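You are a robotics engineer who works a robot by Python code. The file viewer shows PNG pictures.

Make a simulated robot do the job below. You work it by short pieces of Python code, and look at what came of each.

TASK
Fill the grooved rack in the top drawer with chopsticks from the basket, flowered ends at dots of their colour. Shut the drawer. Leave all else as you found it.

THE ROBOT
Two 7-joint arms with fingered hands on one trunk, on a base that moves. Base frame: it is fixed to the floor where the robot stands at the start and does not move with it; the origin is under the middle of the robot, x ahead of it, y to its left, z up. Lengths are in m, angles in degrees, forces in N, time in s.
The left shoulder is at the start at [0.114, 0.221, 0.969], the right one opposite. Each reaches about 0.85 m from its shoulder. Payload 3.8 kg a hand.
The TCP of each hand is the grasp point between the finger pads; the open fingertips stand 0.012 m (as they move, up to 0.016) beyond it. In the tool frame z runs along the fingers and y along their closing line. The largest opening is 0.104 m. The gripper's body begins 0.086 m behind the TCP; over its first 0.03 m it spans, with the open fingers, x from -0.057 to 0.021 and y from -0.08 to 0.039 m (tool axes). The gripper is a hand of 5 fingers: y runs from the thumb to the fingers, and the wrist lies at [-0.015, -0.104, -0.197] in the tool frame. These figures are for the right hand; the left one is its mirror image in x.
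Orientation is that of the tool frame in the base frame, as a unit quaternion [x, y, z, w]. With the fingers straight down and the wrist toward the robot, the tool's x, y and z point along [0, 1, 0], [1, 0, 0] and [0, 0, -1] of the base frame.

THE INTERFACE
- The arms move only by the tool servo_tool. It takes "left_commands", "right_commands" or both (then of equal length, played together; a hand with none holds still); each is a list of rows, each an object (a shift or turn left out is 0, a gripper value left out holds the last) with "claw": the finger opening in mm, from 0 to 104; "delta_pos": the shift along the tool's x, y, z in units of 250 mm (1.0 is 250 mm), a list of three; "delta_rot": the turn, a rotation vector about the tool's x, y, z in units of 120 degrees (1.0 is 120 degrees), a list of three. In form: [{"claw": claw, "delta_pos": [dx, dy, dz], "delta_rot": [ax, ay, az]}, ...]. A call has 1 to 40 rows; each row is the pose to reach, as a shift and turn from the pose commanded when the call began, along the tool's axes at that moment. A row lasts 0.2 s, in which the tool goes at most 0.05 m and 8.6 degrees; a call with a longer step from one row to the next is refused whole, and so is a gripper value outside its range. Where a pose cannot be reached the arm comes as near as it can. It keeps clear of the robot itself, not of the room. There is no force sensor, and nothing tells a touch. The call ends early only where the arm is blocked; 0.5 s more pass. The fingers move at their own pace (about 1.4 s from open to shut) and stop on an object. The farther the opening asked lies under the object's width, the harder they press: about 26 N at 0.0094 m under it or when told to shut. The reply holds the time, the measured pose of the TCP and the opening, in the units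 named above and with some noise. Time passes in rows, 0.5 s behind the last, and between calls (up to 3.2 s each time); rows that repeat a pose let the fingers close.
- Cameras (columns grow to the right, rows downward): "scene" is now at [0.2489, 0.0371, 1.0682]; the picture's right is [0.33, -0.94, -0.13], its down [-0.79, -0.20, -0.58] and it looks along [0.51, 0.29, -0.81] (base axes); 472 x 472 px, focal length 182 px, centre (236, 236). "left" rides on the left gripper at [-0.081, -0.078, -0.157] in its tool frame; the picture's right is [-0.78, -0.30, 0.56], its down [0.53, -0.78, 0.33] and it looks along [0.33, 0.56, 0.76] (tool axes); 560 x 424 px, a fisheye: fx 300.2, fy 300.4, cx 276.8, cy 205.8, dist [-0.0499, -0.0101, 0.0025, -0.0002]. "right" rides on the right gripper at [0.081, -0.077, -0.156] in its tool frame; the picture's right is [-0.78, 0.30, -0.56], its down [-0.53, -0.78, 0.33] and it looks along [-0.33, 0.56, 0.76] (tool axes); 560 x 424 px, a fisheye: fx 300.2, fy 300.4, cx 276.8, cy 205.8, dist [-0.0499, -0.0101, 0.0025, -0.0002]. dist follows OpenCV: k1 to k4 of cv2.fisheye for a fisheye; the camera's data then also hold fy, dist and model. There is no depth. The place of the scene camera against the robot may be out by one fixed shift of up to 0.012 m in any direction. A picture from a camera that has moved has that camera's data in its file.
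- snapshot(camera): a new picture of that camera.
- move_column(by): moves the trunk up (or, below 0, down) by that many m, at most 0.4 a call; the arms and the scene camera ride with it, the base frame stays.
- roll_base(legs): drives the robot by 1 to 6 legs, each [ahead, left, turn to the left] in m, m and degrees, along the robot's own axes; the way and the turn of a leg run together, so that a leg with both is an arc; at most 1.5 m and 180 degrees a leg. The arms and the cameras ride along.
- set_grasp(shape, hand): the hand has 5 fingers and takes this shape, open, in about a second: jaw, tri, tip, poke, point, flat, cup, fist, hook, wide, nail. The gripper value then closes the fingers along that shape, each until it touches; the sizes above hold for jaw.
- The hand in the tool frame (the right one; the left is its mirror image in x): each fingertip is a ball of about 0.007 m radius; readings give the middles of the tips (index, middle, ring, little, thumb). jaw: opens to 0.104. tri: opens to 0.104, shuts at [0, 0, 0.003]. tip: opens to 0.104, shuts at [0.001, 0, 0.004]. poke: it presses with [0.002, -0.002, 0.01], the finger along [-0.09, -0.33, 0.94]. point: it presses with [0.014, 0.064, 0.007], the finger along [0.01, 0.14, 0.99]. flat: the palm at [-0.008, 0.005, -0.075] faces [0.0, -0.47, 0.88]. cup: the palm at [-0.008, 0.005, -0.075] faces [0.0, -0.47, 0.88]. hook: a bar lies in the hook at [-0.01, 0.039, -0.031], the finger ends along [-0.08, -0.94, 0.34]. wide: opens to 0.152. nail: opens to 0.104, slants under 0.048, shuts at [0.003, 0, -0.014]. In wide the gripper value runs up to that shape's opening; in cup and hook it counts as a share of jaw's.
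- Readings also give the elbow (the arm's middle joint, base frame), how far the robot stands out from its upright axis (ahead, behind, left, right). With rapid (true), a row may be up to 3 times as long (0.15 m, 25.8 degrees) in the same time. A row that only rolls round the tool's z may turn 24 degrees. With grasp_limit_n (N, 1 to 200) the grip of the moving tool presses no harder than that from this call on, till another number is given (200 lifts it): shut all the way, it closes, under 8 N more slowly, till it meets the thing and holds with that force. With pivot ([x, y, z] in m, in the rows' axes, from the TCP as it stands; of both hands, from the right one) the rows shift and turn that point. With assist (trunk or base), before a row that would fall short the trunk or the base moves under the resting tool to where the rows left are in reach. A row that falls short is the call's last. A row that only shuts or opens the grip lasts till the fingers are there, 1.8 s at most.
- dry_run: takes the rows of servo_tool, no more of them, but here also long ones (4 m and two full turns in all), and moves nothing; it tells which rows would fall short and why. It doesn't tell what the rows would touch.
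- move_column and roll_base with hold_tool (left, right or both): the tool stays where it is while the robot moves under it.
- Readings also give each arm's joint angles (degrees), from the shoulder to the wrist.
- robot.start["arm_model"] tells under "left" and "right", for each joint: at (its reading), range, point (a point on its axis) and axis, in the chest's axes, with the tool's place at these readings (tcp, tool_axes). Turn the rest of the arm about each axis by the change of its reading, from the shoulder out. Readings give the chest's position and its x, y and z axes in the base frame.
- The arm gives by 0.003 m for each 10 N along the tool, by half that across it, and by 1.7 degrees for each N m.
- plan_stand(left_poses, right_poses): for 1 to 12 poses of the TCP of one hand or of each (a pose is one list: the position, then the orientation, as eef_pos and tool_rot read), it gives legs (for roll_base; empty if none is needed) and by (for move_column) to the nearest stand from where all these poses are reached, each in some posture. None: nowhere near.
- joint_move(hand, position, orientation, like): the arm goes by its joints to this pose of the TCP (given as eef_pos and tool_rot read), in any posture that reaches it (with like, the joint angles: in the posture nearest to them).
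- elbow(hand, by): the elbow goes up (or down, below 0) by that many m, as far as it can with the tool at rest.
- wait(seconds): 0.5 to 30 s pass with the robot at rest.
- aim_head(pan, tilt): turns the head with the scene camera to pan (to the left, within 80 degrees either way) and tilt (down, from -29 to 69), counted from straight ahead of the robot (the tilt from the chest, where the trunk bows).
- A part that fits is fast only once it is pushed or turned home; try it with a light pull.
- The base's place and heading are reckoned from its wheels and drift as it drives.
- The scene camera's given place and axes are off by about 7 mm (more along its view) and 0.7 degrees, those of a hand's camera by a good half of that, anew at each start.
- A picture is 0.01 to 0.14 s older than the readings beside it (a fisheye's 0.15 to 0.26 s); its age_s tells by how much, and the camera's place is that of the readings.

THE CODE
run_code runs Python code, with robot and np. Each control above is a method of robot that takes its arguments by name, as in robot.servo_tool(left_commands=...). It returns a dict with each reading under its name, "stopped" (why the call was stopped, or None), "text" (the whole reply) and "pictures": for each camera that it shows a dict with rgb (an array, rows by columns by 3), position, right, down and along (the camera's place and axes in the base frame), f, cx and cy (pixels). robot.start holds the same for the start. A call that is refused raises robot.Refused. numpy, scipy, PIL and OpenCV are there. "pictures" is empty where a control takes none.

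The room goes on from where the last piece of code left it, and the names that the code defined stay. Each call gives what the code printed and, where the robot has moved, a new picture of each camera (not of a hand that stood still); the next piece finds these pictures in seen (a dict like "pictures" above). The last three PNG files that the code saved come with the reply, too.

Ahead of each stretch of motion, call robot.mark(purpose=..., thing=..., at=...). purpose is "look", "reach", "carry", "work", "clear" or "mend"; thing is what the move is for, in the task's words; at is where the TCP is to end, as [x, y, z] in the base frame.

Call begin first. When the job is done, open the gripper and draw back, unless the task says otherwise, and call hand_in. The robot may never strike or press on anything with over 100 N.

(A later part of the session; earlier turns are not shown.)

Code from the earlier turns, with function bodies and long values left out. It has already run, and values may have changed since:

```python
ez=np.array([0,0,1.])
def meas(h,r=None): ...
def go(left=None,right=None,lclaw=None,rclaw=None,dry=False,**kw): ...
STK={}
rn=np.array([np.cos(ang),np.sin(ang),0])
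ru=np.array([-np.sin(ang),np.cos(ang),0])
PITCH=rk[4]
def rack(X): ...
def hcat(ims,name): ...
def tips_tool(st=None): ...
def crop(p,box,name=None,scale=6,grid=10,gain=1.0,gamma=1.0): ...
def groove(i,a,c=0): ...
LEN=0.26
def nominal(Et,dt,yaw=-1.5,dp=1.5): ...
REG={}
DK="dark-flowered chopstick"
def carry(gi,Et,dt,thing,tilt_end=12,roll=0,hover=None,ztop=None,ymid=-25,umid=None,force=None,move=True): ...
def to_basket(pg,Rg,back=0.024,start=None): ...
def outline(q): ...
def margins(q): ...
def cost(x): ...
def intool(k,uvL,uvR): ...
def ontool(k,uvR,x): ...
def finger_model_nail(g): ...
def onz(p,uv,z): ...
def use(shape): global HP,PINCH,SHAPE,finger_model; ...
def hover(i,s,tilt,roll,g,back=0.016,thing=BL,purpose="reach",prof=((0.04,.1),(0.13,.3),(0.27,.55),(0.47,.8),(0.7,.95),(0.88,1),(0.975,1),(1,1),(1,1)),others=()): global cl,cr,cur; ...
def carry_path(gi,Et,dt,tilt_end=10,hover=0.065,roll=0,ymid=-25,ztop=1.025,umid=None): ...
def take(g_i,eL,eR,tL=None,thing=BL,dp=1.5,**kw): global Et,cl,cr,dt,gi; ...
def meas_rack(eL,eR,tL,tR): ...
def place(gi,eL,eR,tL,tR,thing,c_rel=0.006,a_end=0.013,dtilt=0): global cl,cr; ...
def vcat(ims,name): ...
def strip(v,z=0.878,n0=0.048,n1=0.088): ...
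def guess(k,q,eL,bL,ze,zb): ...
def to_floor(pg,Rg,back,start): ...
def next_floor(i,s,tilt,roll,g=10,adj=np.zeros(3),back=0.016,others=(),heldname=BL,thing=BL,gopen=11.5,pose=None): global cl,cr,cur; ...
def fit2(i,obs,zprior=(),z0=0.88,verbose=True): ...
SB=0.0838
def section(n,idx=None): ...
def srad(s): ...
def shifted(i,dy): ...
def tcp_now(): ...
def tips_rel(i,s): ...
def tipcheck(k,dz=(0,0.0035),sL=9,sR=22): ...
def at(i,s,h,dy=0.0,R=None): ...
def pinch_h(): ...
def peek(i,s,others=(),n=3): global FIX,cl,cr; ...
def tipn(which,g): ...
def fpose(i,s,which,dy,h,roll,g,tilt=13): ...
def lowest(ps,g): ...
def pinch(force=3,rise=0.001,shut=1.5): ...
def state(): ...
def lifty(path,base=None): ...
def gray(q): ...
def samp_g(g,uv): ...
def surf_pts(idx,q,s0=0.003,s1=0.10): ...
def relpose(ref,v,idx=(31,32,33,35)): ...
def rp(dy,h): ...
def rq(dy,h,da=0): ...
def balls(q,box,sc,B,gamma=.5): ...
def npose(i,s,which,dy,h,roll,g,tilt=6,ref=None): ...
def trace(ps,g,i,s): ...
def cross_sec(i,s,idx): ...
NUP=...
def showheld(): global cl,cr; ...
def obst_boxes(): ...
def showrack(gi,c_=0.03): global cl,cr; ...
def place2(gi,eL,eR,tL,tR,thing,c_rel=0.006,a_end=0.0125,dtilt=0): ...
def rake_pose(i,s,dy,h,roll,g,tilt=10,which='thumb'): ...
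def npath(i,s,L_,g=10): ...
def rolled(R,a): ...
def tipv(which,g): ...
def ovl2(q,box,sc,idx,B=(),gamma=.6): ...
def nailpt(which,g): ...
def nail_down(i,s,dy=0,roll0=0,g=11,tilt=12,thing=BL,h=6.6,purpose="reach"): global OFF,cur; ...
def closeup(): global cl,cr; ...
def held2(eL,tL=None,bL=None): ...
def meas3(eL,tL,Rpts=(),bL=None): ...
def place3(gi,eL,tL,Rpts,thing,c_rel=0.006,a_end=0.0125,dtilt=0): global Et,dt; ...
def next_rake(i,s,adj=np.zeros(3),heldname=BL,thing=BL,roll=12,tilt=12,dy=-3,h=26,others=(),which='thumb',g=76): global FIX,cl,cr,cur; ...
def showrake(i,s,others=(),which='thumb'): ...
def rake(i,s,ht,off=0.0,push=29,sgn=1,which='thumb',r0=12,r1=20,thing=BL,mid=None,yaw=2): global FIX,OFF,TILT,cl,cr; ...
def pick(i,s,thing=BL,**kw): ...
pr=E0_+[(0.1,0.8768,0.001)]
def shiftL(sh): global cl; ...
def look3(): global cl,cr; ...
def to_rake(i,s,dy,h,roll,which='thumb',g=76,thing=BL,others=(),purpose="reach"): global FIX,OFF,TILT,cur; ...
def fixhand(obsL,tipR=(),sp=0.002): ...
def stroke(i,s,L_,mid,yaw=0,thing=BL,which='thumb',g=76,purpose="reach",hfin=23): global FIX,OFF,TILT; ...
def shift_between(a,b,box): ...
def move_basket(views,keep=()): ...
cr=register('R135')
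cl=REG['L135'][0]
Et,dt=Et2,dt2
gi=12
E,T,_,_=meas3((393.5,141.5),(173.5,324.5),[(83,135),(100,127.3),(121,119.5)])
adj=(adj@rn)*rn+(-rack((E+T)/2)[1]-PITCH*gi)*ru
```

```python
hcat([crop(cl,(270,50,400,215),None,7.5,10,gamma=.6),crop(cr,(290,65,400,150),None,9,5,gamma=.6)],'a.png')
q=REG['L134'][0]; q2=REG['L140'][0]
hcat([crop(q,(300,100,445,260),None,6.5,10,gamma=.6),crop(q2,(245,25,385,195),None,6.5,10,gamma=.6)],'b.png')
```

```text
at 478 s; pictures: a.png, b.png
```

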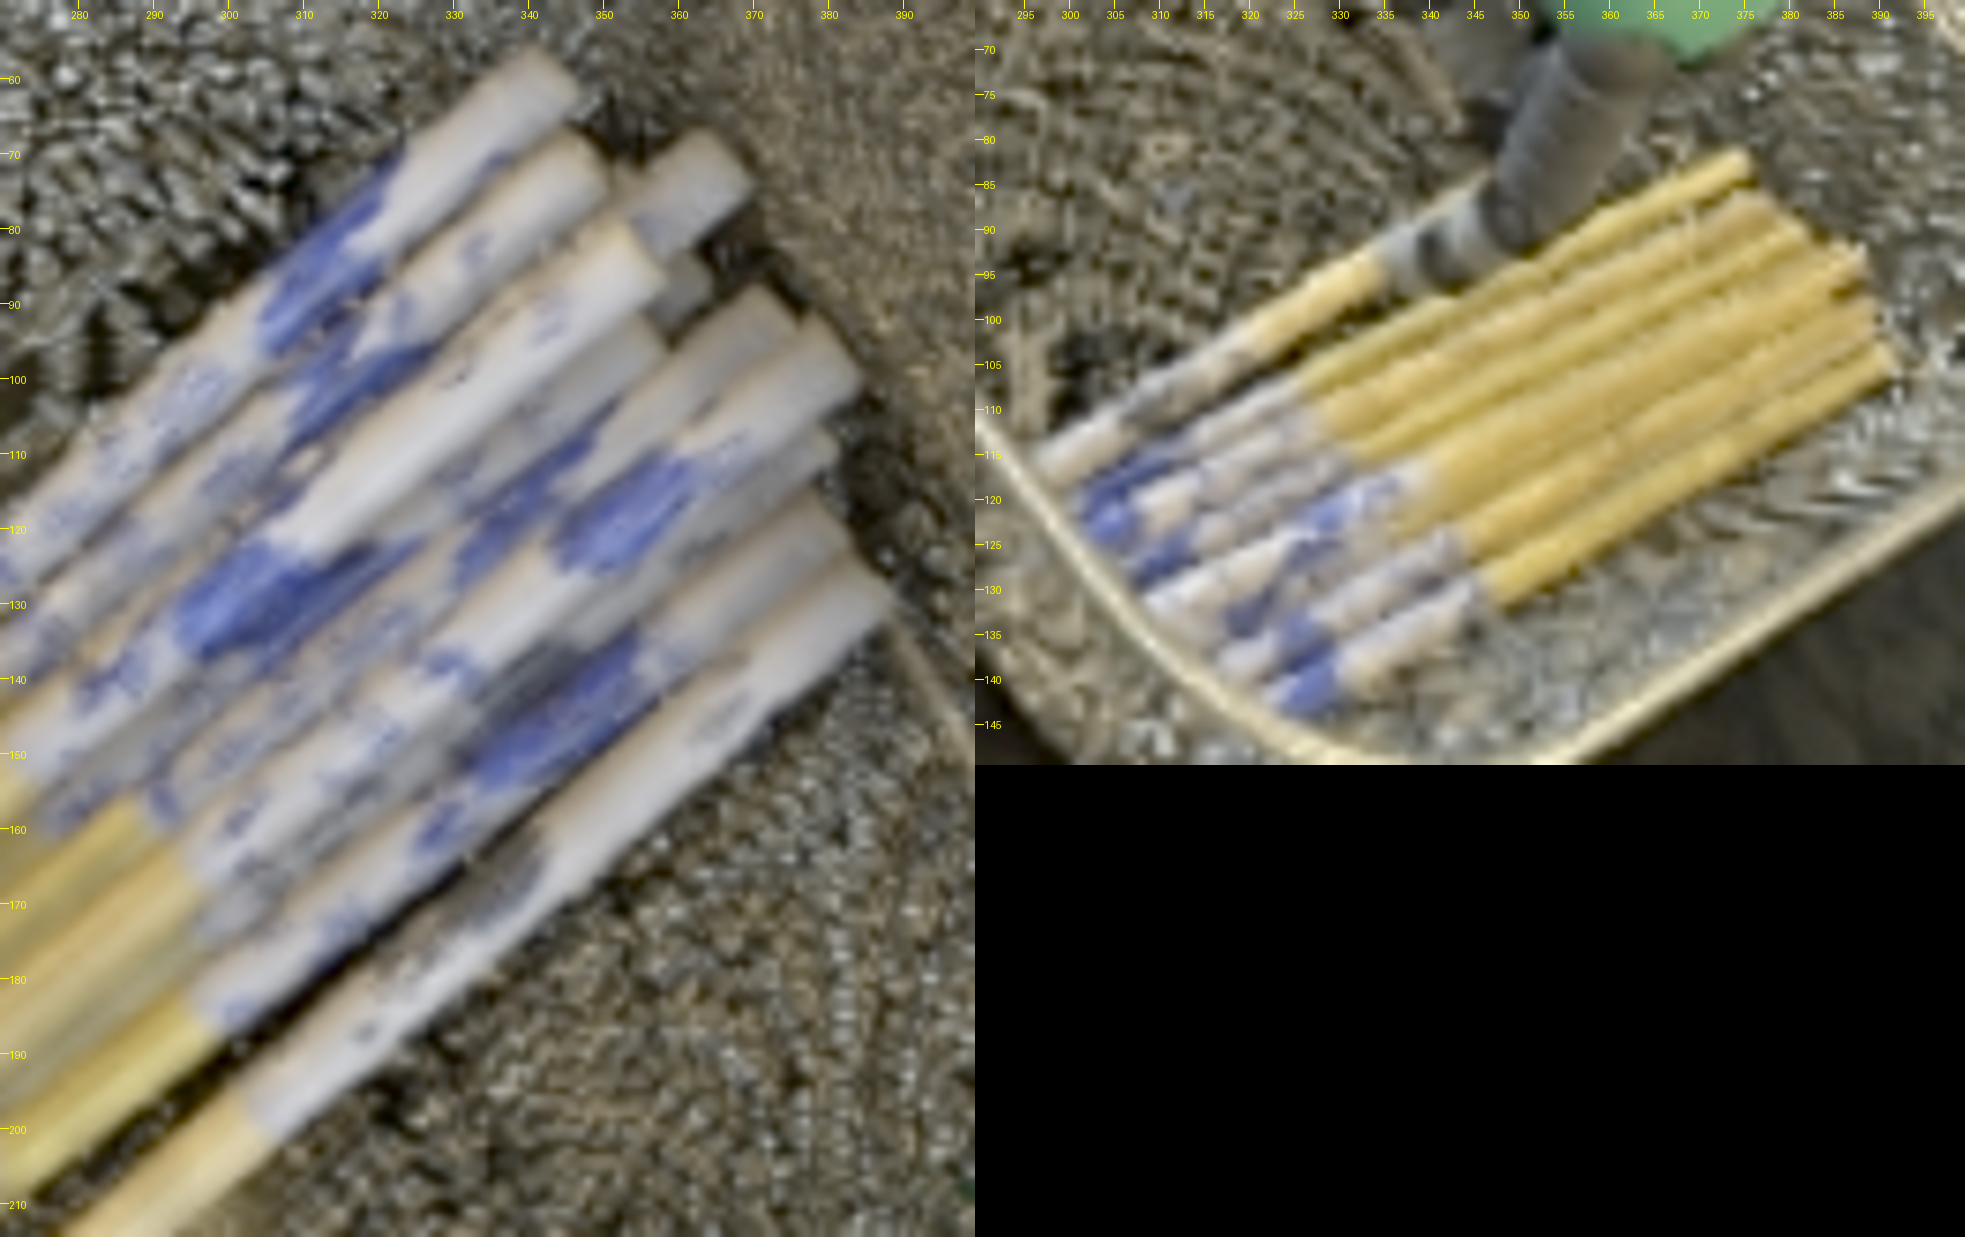

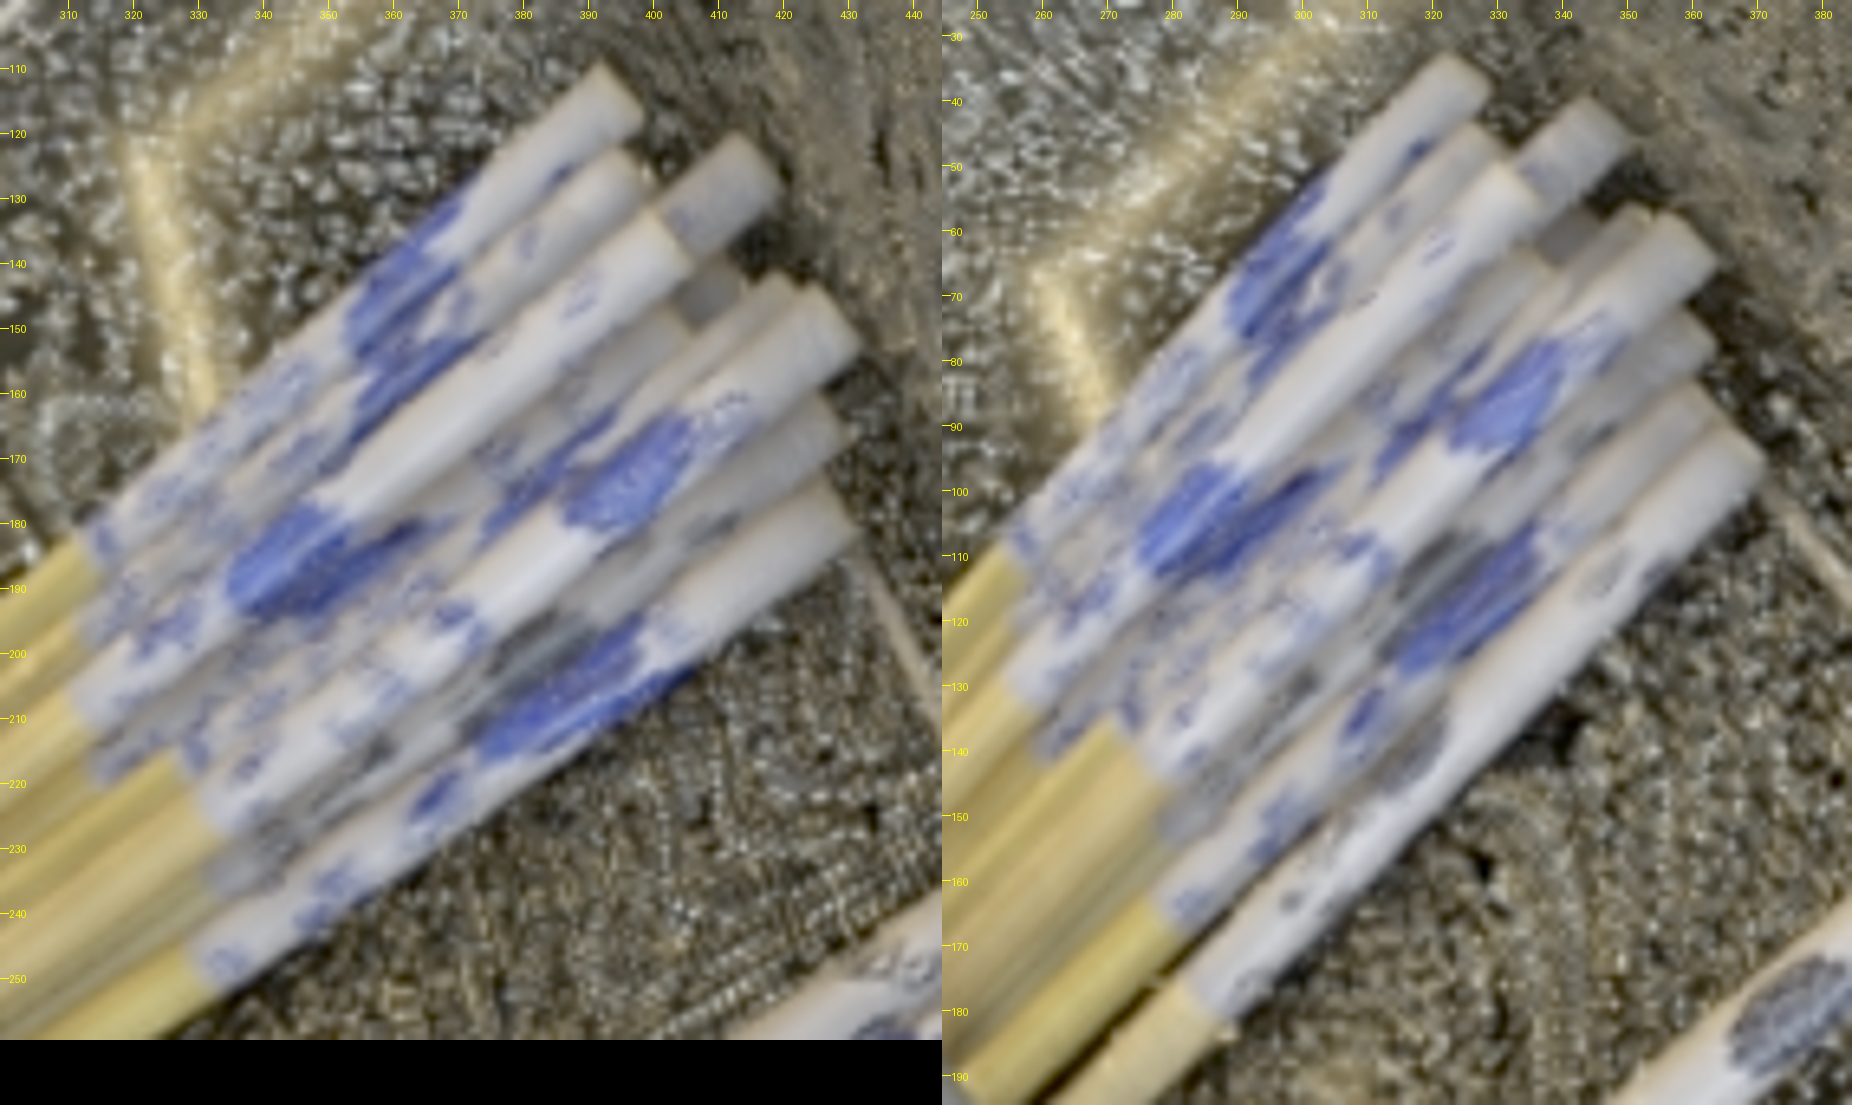

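```python
L,R_=cl,cr; L2=REG['L140'][0]
fit2(33,[(L,386,127,0),(L,304,198,SB),(L2,367,93,0),(L2,286,178,SB),(R_,319,104,SB),(R_,299,116,None),(R_,333,95.5,None),(L,250,245,None),(REG['R140'][0],360,77,None)],pr)
fit2(30,[(L,380,119,0),(L,296.5,184.5,SB),(L2,361,86,0),(L2,279.5,165,SB),(R_,326,108,SB),(R_,375,82,LEN),(L,245,226,None)],pr)
fit2(22,[(L,381,95.5,0),(L,294.5,164,SB),(L2,360,60.5,0),(L2,276,142,SB),(R_,328.5,112,SB),(R_,377.5,87,LEN)],[])
fit2(23,[(L,379,106.5,0),(L,296.5,171,SB),(L2,360.5,74.5,0),(L2,278,151,SB),(L,240,214,None)],pr+[(LEN,0.88,0.002)])
for s_ in(0.02,0.102,0.14): cross_sec(33,s_,[33,30,23,22,20])
print(tips_rel(33,0.102))
hcat([ovl2(cl,(225,80,400,255),5.4,(33,30,23,22),[]),ovl2(cr,(295,70,390,135),10,(33,30,22),[(x,0.007) for x in tips_tool()[:2]])],'a.png')
```

```text
33 E [ 0.0691 -0.3294  0.8731] band [ 0.1518 -0.3161  0.8738] tip [ 0.3258 -0.2881  0.8754] yaw 9.1 chi 4.8
30 E [ 0.07   -0.3364  0.8736] band [ 0.1534 -0.3287  0.8759] tip [ 0.3288 -0.3125  0.8805] yaw 5.3 chi 2.2
22 E [ 0.0594 -0.3467  0.8826] band [ 0.1429 -0.3402  0.8833] tip [ 0.3186 -0.3264  0.8848] yaw 4.5 chi 1.9
23 E [ 0.0655 -0.3445  0.8744] band [ 0.1491 -0.3393  0.876 ] tip [ 0.325  -0.3283  0.8793] yaw 3.6 chi 2.5
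33: -0.0/2.2  30: 8.4/3.2  23: 16.9/3.9  22: 18.2/11.9  20: 38.5/21.5
33: 0.0/3.0  30: 14.0/5.4  23: 24.8/5.5  22: 24.9/12.6  20: 45.7/21.0
33: 0.0/3.3  30: 16.5/6.4  23: 28.6/6.2  22: 28.0/12.9  20: 48.9/20.7
[(8.0, 33.2), (-80.9, 56.6)]
at 478 s; pictures: a.png
```

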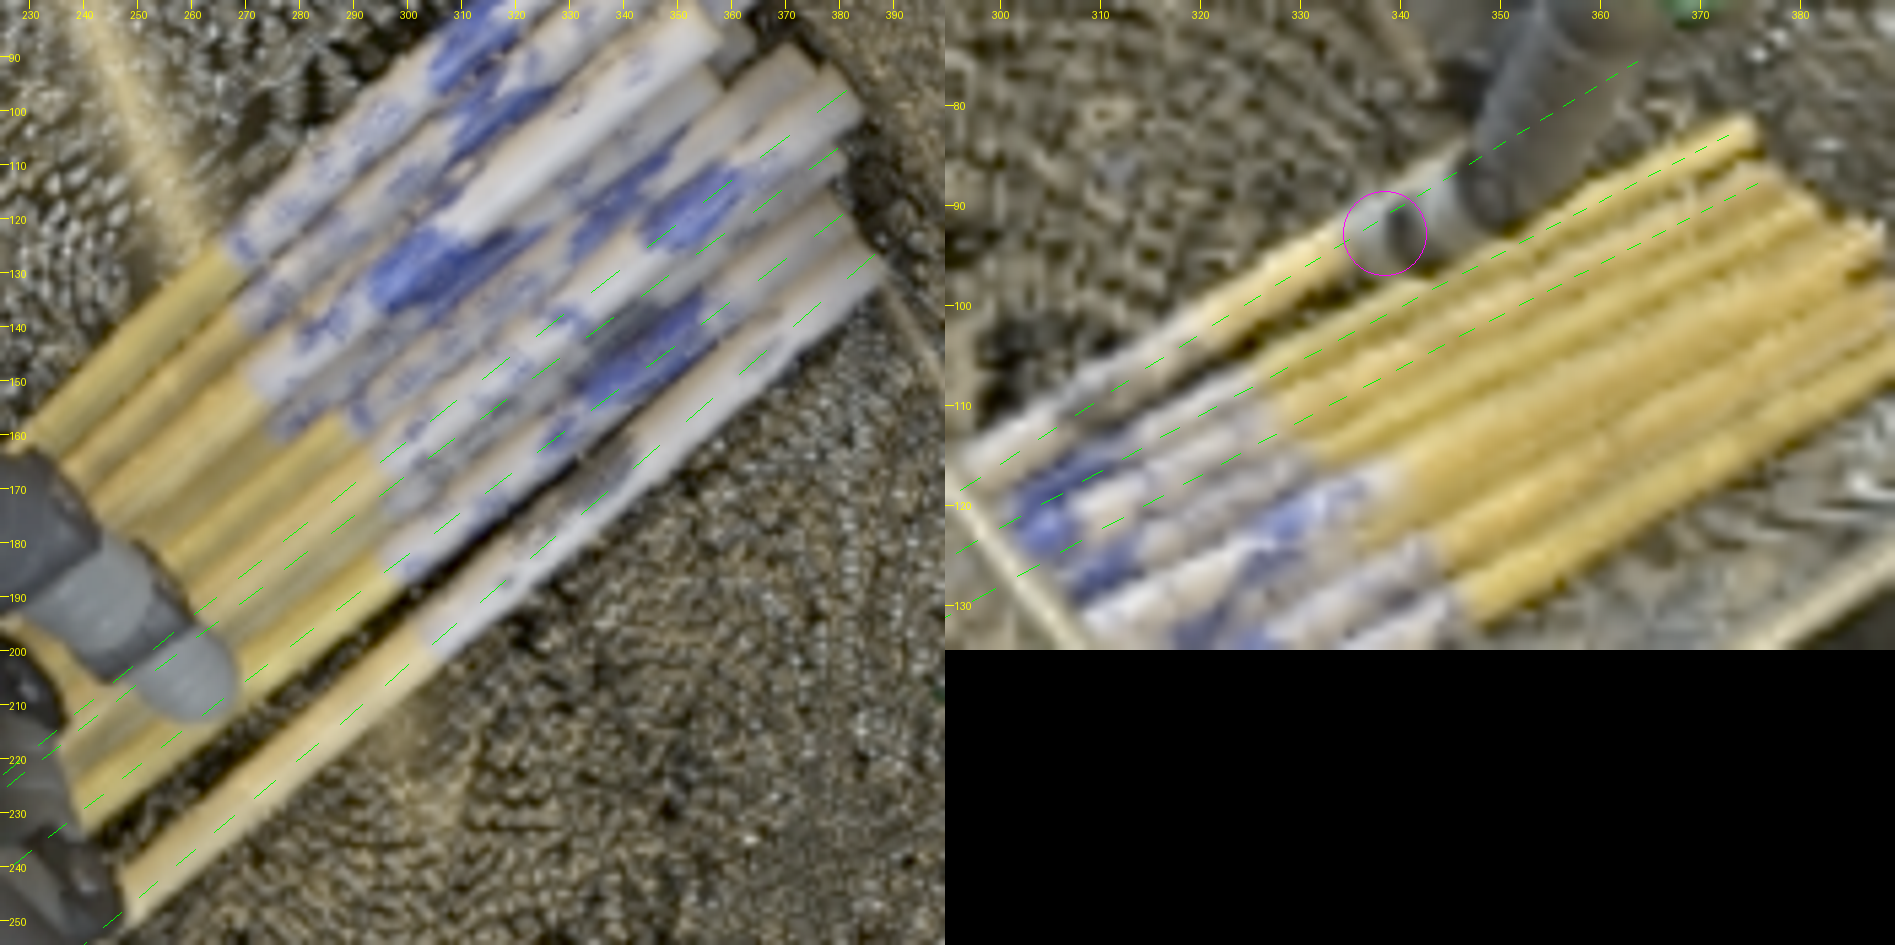

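```python
L_=[(7,24,-14),(7,17,-14),(7,13.5,-14),(6.5,12,-14),(4,10,-14),(-1,9,-15),(-8,8.8,-16),(-15,8.8,-17),(-19.5,8.8,-18),(-21,10.5,-18),(-20,18,-18)]
stroke(33,0.106,L_,mid=-31,yaw=0,thing=DK,which='index')
```

```text
t 482.6 stopped None
  left [0.7319, 0.1321, 0.8793] [0.979, 0.176, 0.102, -0.023] gap 0.0119 q [51.8, 14.9, -12.9, 41.9, 49.9, -66.1, -74.9] elb [0.3412, 0.2414, 1.102]
  right [0.4726, -0.1026, 1.0181] [0.402, 0.91, -0.034, -0.091] gap 0.1038 q [83.3, 44.2, -86.6, 109.1, -97.6, 59.3, -162.6] elb [0.2409, -0.4451, 1.2319]
  err left [ 1.7929 -1.4978  1.4159] 0.25
z 0.8793 gap 11.9 apart 25.8 [[-3.5, 11.8, -13.7], [-2.4, -13.9, -16.2], [7.2, -4.2, -47.3]]
L145 rim 0 0.00 dots 0 0.00 tcp shift [0. 0. 0.]
R145 rim 90 0.29 dots 20 0.12 tcp shift [-2.9  0.7  0.4]
at 483 s; pictures: scene, left, a.png
```

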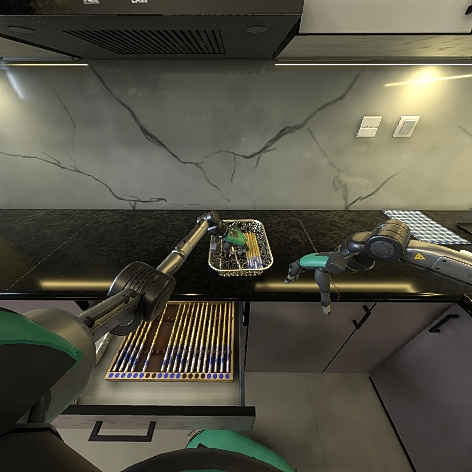

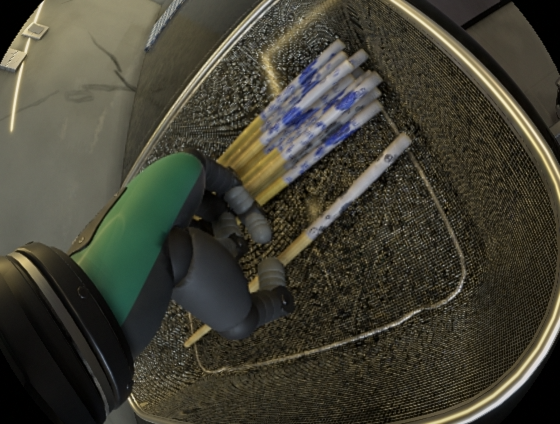

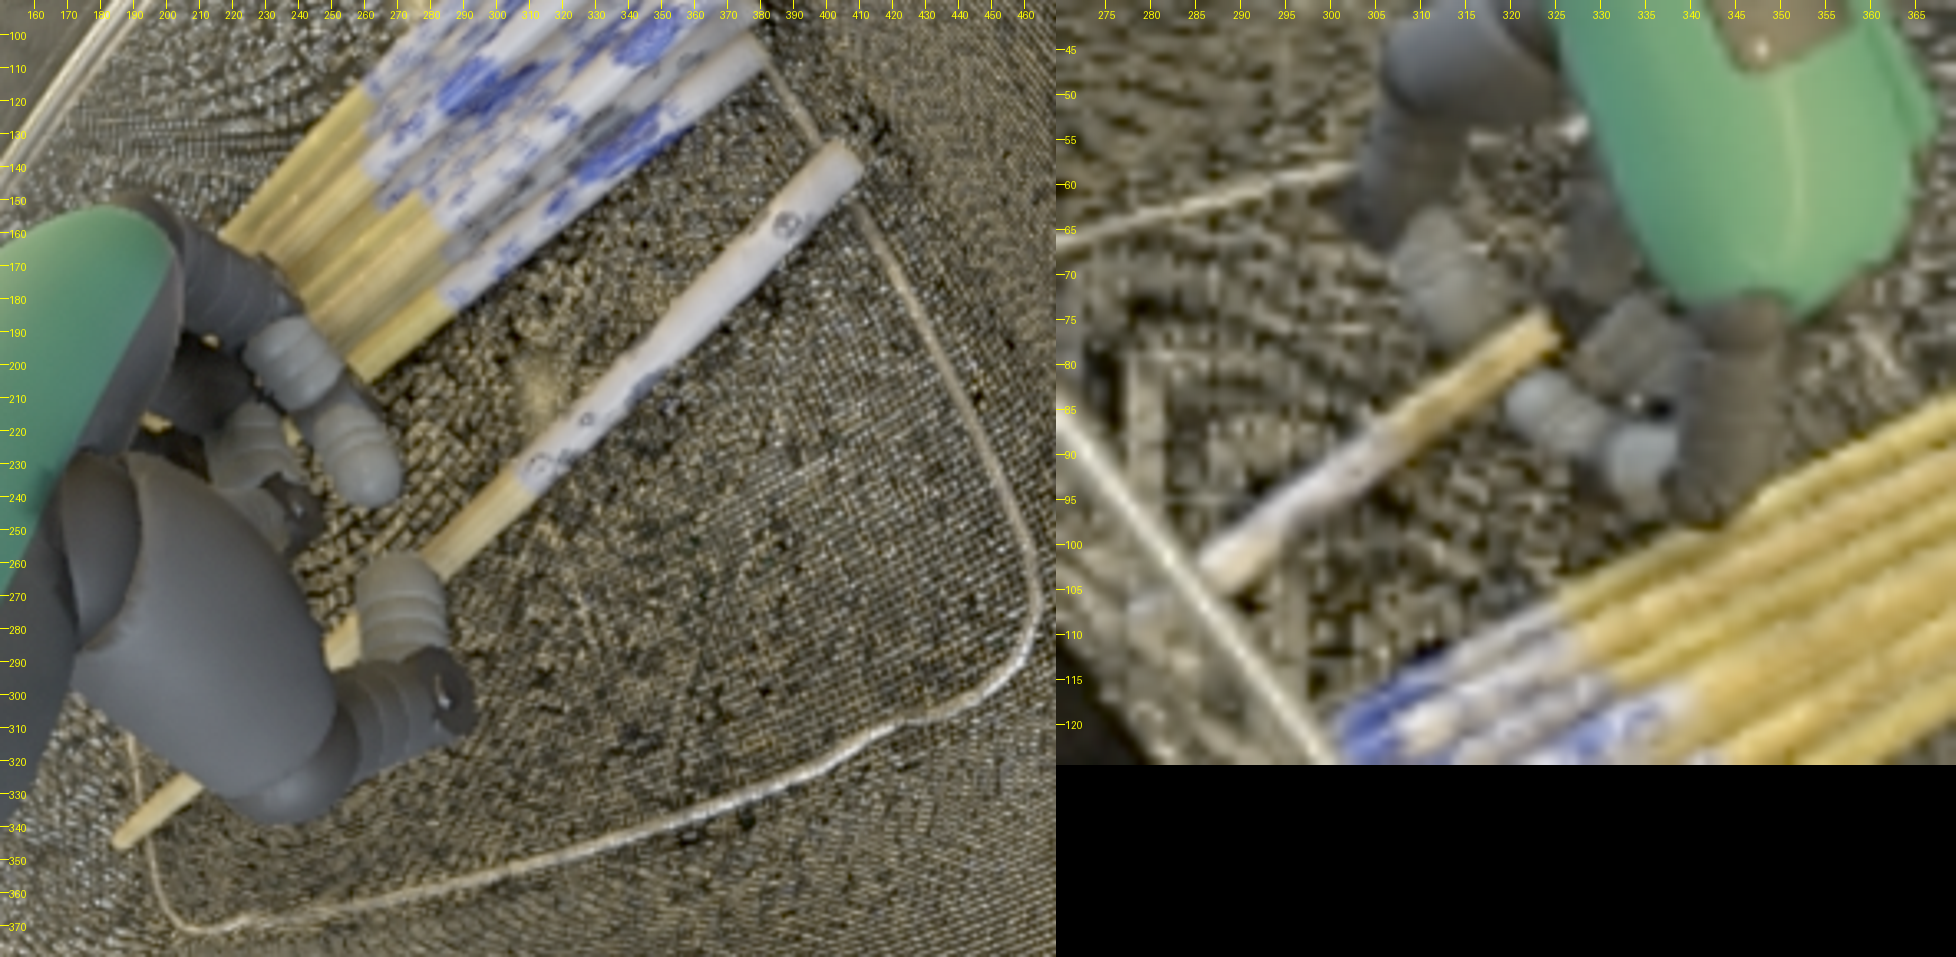

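```python
fixhand([(30,286,180,SB),(30,379,104,0)],[('thumb',315,74),('index',323.5,85)])
L,R_=cl,cr
fit2(33,[(L,406.5,136,0),(L,309.5,235,SB),(R_,306,88.3,SB),(L,184.5,345,LEN),(R_,288,102.5,None),(R_,322,77,None)],[(0.1,0.8755,0.0015)])
for s_ in(0.09,0.1,0.125): cross_sec(33,s_,[33,30])
print(tips_rel(33,0.099))
hcat([ovl2(cl,(230,80,440,290),4.5,(33,30),[]),ovl2(cr,(275,50,375,125),10,(33,30),[(x,0.007) for x in tips_tool()[:2]])],'a.png')
```

```text
shift [ 0.6 -0.4  0.9] res [-0.2  2.4 -1.6  0.2 -1.4  1.2 -0.  -1.8  1.1 -0.6]
33 E [ 0.0648 -0.3051  0.874 ] band [ 0.1458 -0.2838  0.8746] tip [ 0.3162 -0.239   0.8759] yaw 14.7 chi 2.7
33: 0.0/3.7  30: 47.1/5.1
33: -0.0/3.8  30: 48.8/5.4
33: 0.0/3.9  30: 52.9/6.1
[(16.1, 21.6), (-9.4, 24.5)]
at 483 s; pictures: a.png
```

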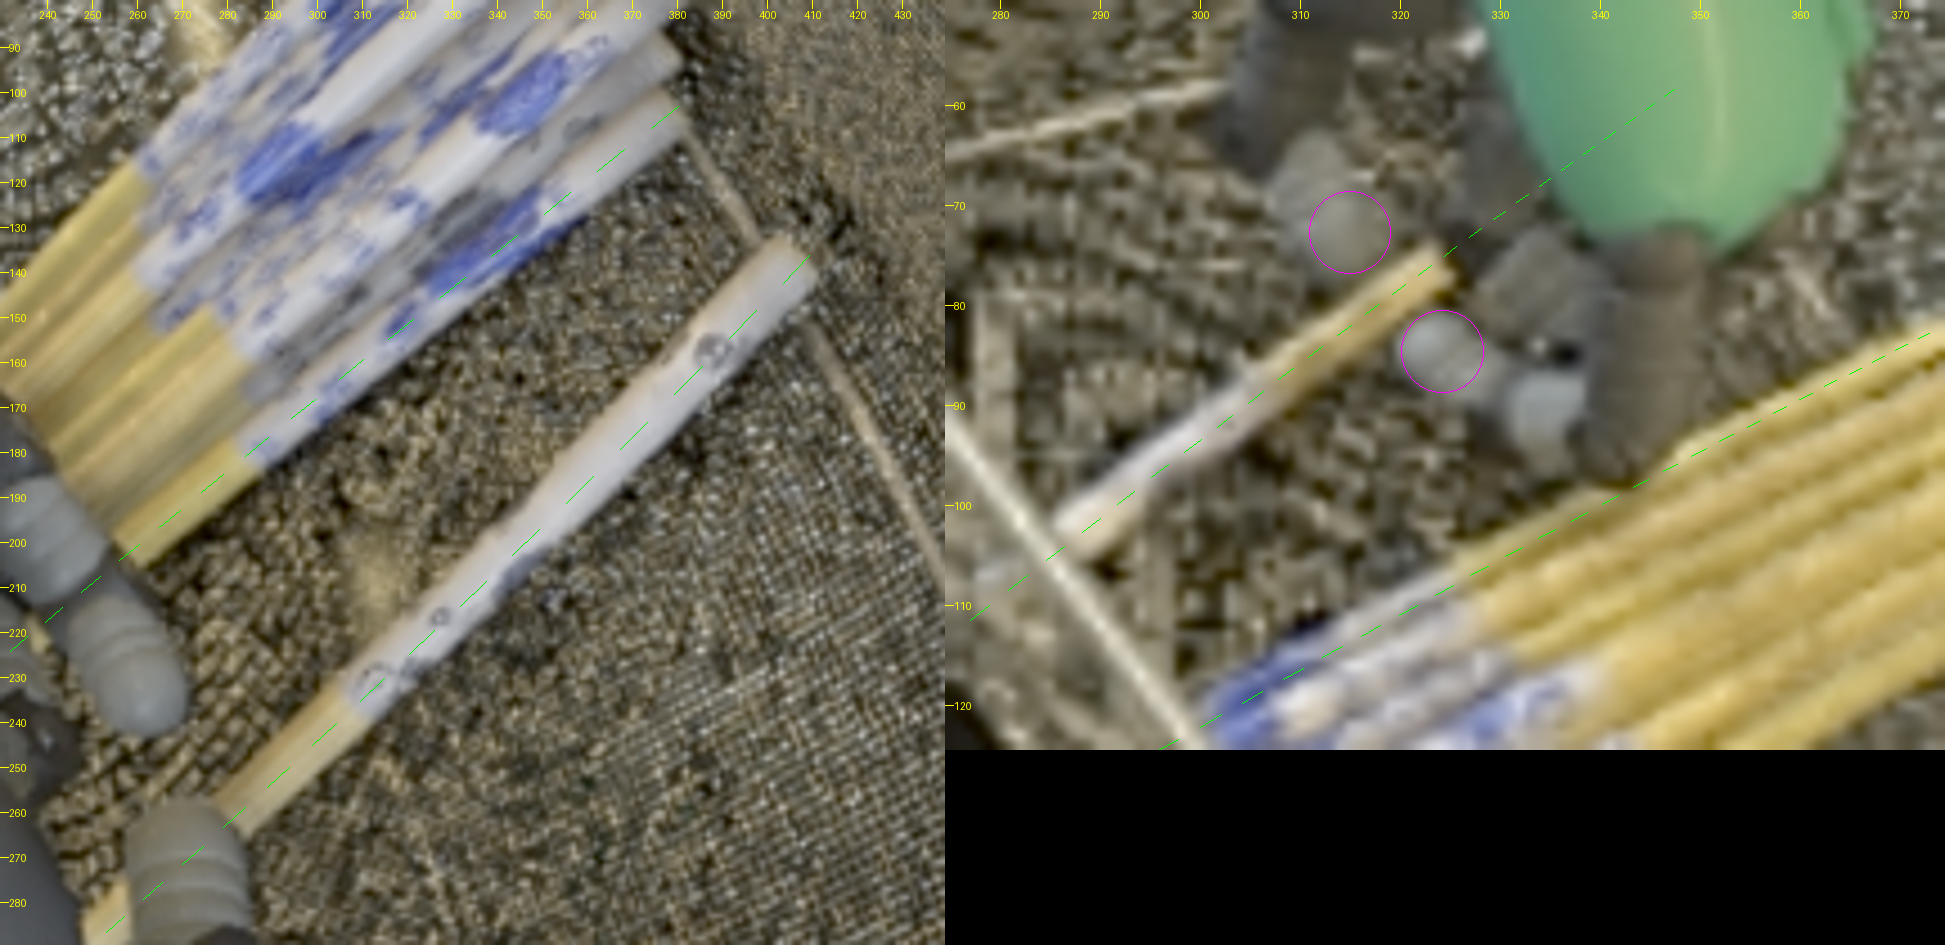

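```python
pick(33,0.1,thing=DK,h=6.9)
```

```text
ip -36.0/13.0  thumb -13.0/ 7.6  index  13.0/ 6.3  dip  30.0/ 8.9
t 484.7 stopped None
  left [0.7256, 0.1343, 0.8657] [0.968, 0.229, 0.105, -0.021] gap 0.0066 q [45.8, 15.5, -12.3, 49.2, 47.5, -62.8, -67.4] elb [0.3245, 0.2441, 1.0798]
  right [0.4725, -0.1026, 1.0181] [0.402, 0.91, -0.034, -0.091] gap 0.1038 q [83.3, 44.2, -86.6, 109.1, -97.6, 59.3, -162.6] elb [0.2409, -0.4451, 1.2319]
  err left [ 2.6651 -0.541   2.766 ] 0.29
z 0.8657 gap 6.6 apart 18.6 [[-4.1, 8.0, -14.6], [-3.0, -10.5, -16.0], [8.8, -3.6, -49.5]]
L146 rim 10 0.15 dots 0 0.00 tcp shift [-0.8  0.2  0.1]
R146 rim 86 0.29 dots 20 0.12 tcp shift [-3.   0.7  0.4]
at 485 s; pictures: scene, left, a.png
```

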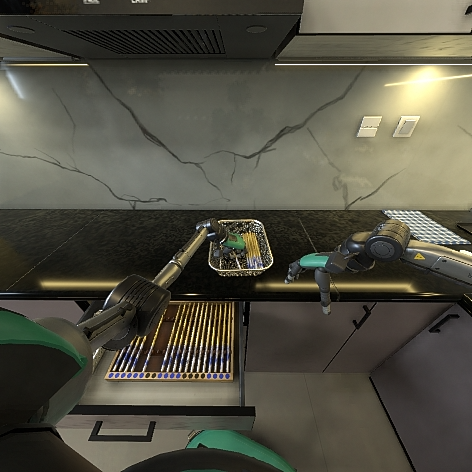

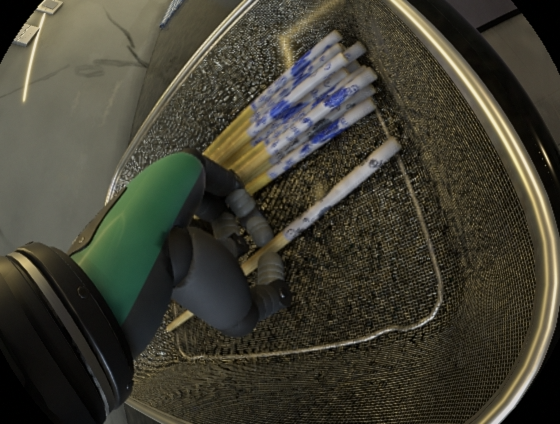

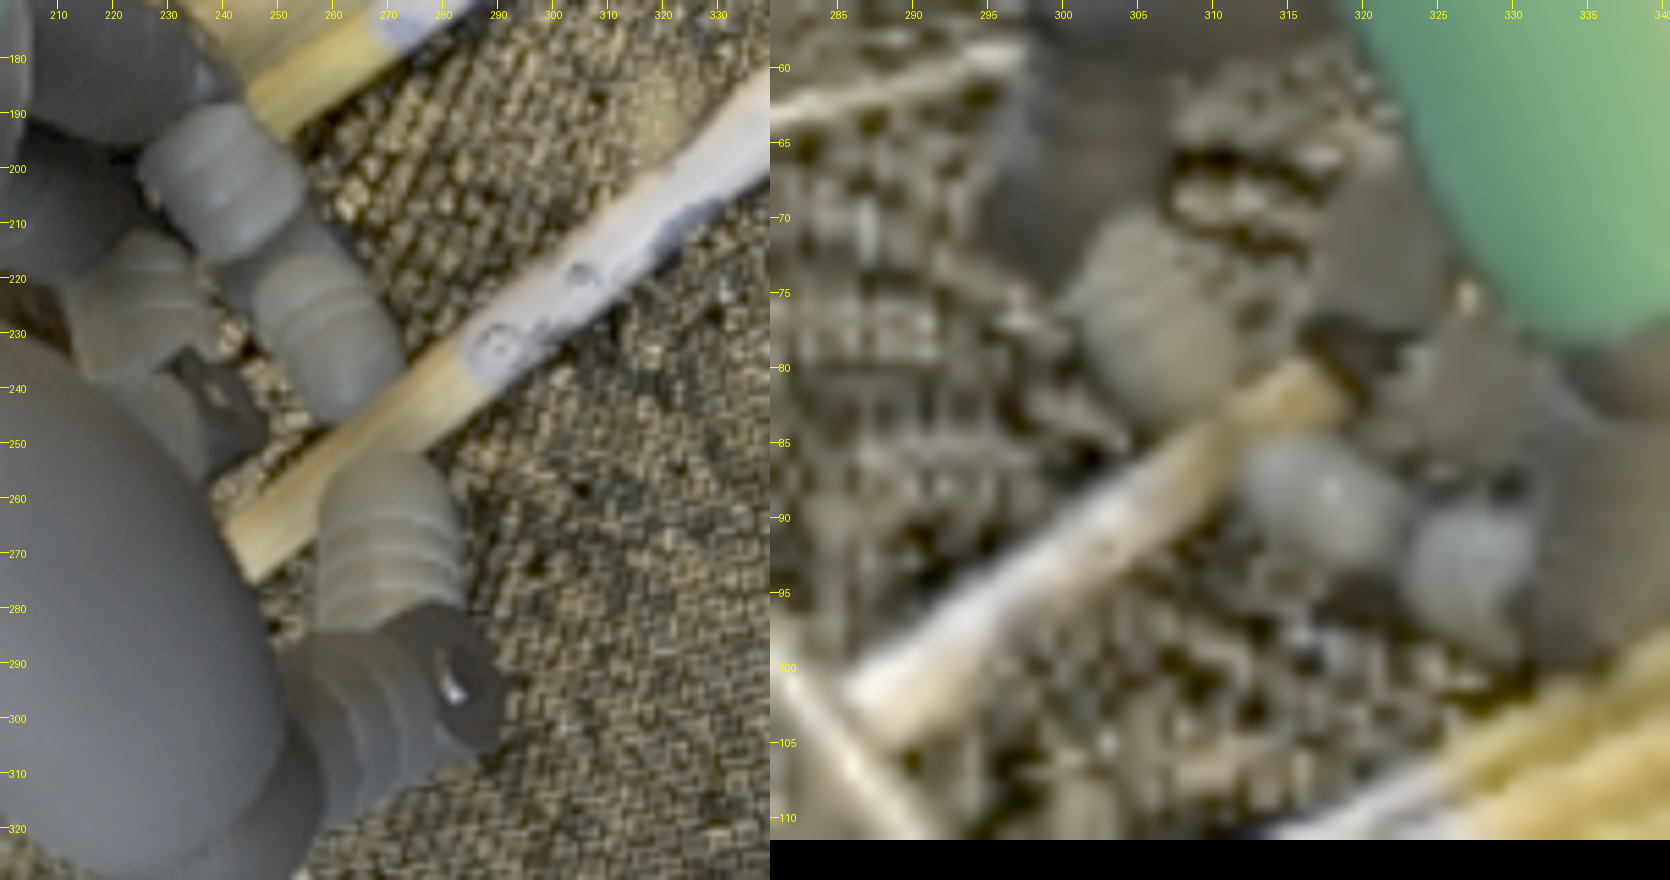

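```python
robot.mark(purpose="carry",thing=DK,at=list(meas('left')[0]+ez*0.09)); go(left=lifty(NUP)); state(); showheld()
```

```text
t 486.9 stopped None
  left [0.7086, 0.1412, 0.9569] [0.968, 0.228, 0.102, -0.021] gap 0.0031 q [44.7, 20.0, -11.5, 67.4, 47.0, -76.0, -56.4] elb [0.3208, 0.2697, 1.0811]
  right [0.4727, -0.1026, 1.0181] [0.402, 0.91, -0.034, -0.091] gap 0.1038 q [83.3, 44.2, -86.6, 109.1, -97.6, 59.3, -162.6] elb [0.2409, -0.4451, 1.2319]
  err left [2.2085 0.6743 1.966 ] 0.25
z 0.9569 gap 3.1 apart 19.3 [[-3.7, 8.6, -13.5], [-2.1, -10.6, -14.7], [8.0, -4.0, -53.9]]
L147 rim 91 0.20 dots 0 0.00 tcp shift [-1.   1.2  0.3]
R147 rim 82 0.26 dots 20 0.11 tcp shift [-3.   0.7  0.5]
at 487 s; pictures: scene, left, a.png
```

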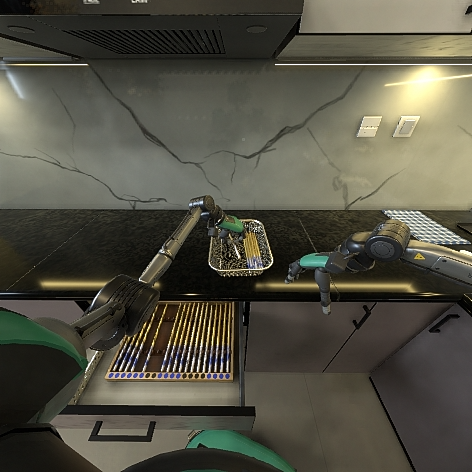

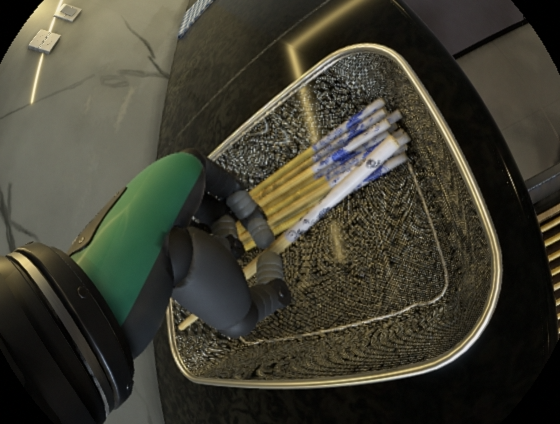

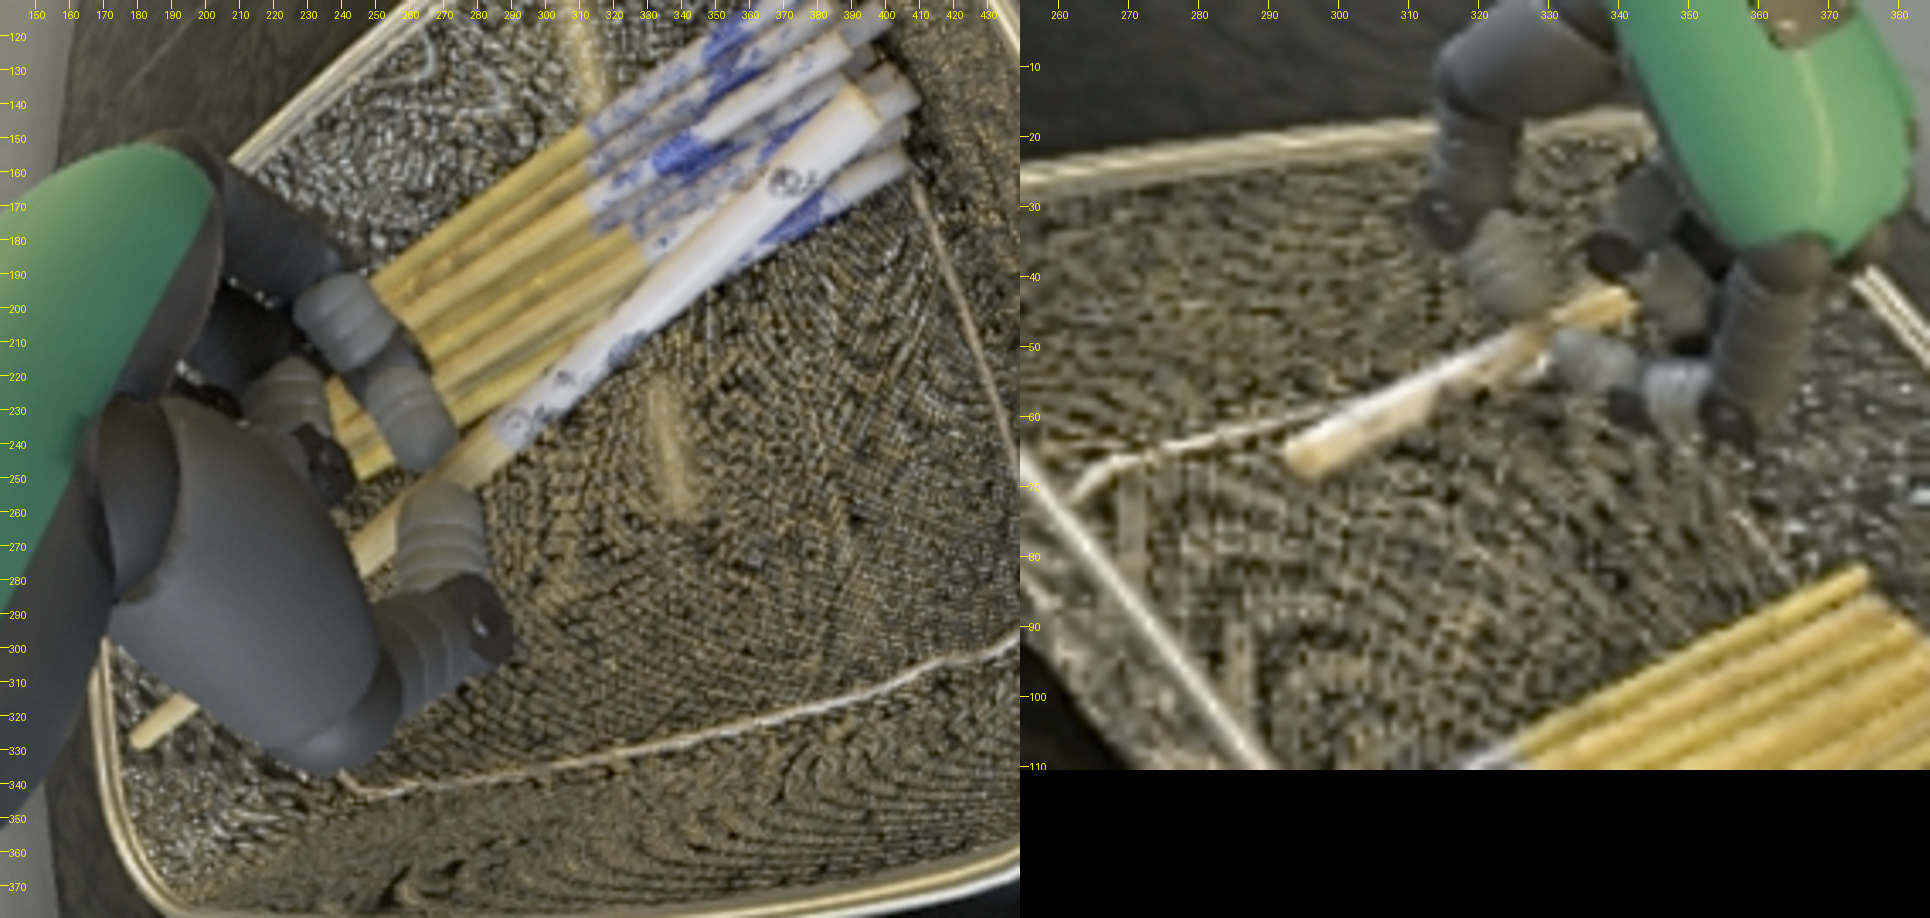

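```python
Et,dt=held2((395,138.5),(178.5,328)); gi=7
for ym in (34,-29): carry(gi,Et,dt,DK,tilt_end=10,roll=0,ymid=ym,move=False)
```

```text
s 0.1011 yaw 0.9 pitch 16.7 pin [-0.003  -0.003  -0.0113] end in R [295.0473  62.9785]
hover 0.038 ztop 1.000 [('s-counter', 0.018), ('s-front', 0.027), ('h-counter', 0.03), ('s-basket', 0.043)]
hover 0.038 ztop 1.000 [('s-counter', 0.019), ('s-front', 0.022), ('h-counter', 0.03), ('s-basket', 0.035)]
at 487 s; pictures: scene
```

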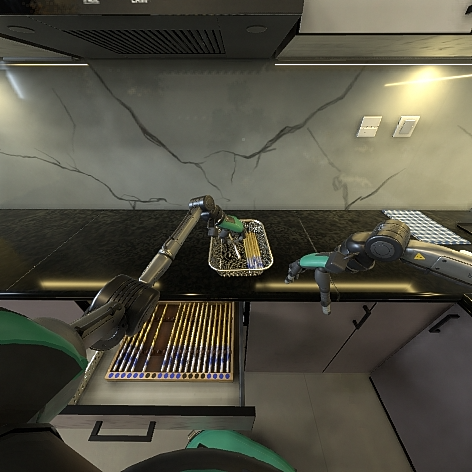

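```python
del STK[33]
if carry(gi,*nominal(Et,dt,yaw=1.0,dp=-0.7),DK,tilt_end=12,roll=0,ymid=34): state(); showrack(gi)
```

```text
hover 0.035 ztop 0.998 [('s-counter', 0.017), ('s-front', 0.024), ('h-counter', 0.033), ('s-basket', 0.043)]
t 491.9 stopped None
  left [0.4192, 0.3382, 0.7169] [0.989, 0.108, 0.103, -0.008] gap 0.0023 q [-14.8, 26.3, 20.0, 83.4, 70.8, -71.1, -106.6] elb [0.0717, 0.3472, 1.0105]
  right [0.4725, -0.1025, 1.0181] [0.402, 0.91, -0.034, -0.091] gap 0.1038 q [83.3, 44.1, -86.7, 109.1, -97.7, 59.3, -162.6] elb [0.2409, -0.4451, 1.2319]
  err left [-1.572   0.0731  1.7285] 0.37
[[-0.0037  0.0086 -0.0135]
 [-0.002  -0.0103 -0.015 ]]
z 0.7169 gap 2.3 apart 19.0 [[-3.7, 8.6, -13.5], [-2.0, -10.3, -15.0], [8.7, -2.6, -54.2]]
L148 rim 0 0.00 dots 20 0.07 tcp shift [ 0.4 -1.6 -0.1]
R148 rim 103 0.34 dots 20 0.11 tcp shift [-2.9  0.8  0.4]
expect end [395.  138.5] [68.7421 89.8442] far [199.7235 310.7069] [166.5543  59.0485]
at 492 s; pictures: scene, left, a.png
```

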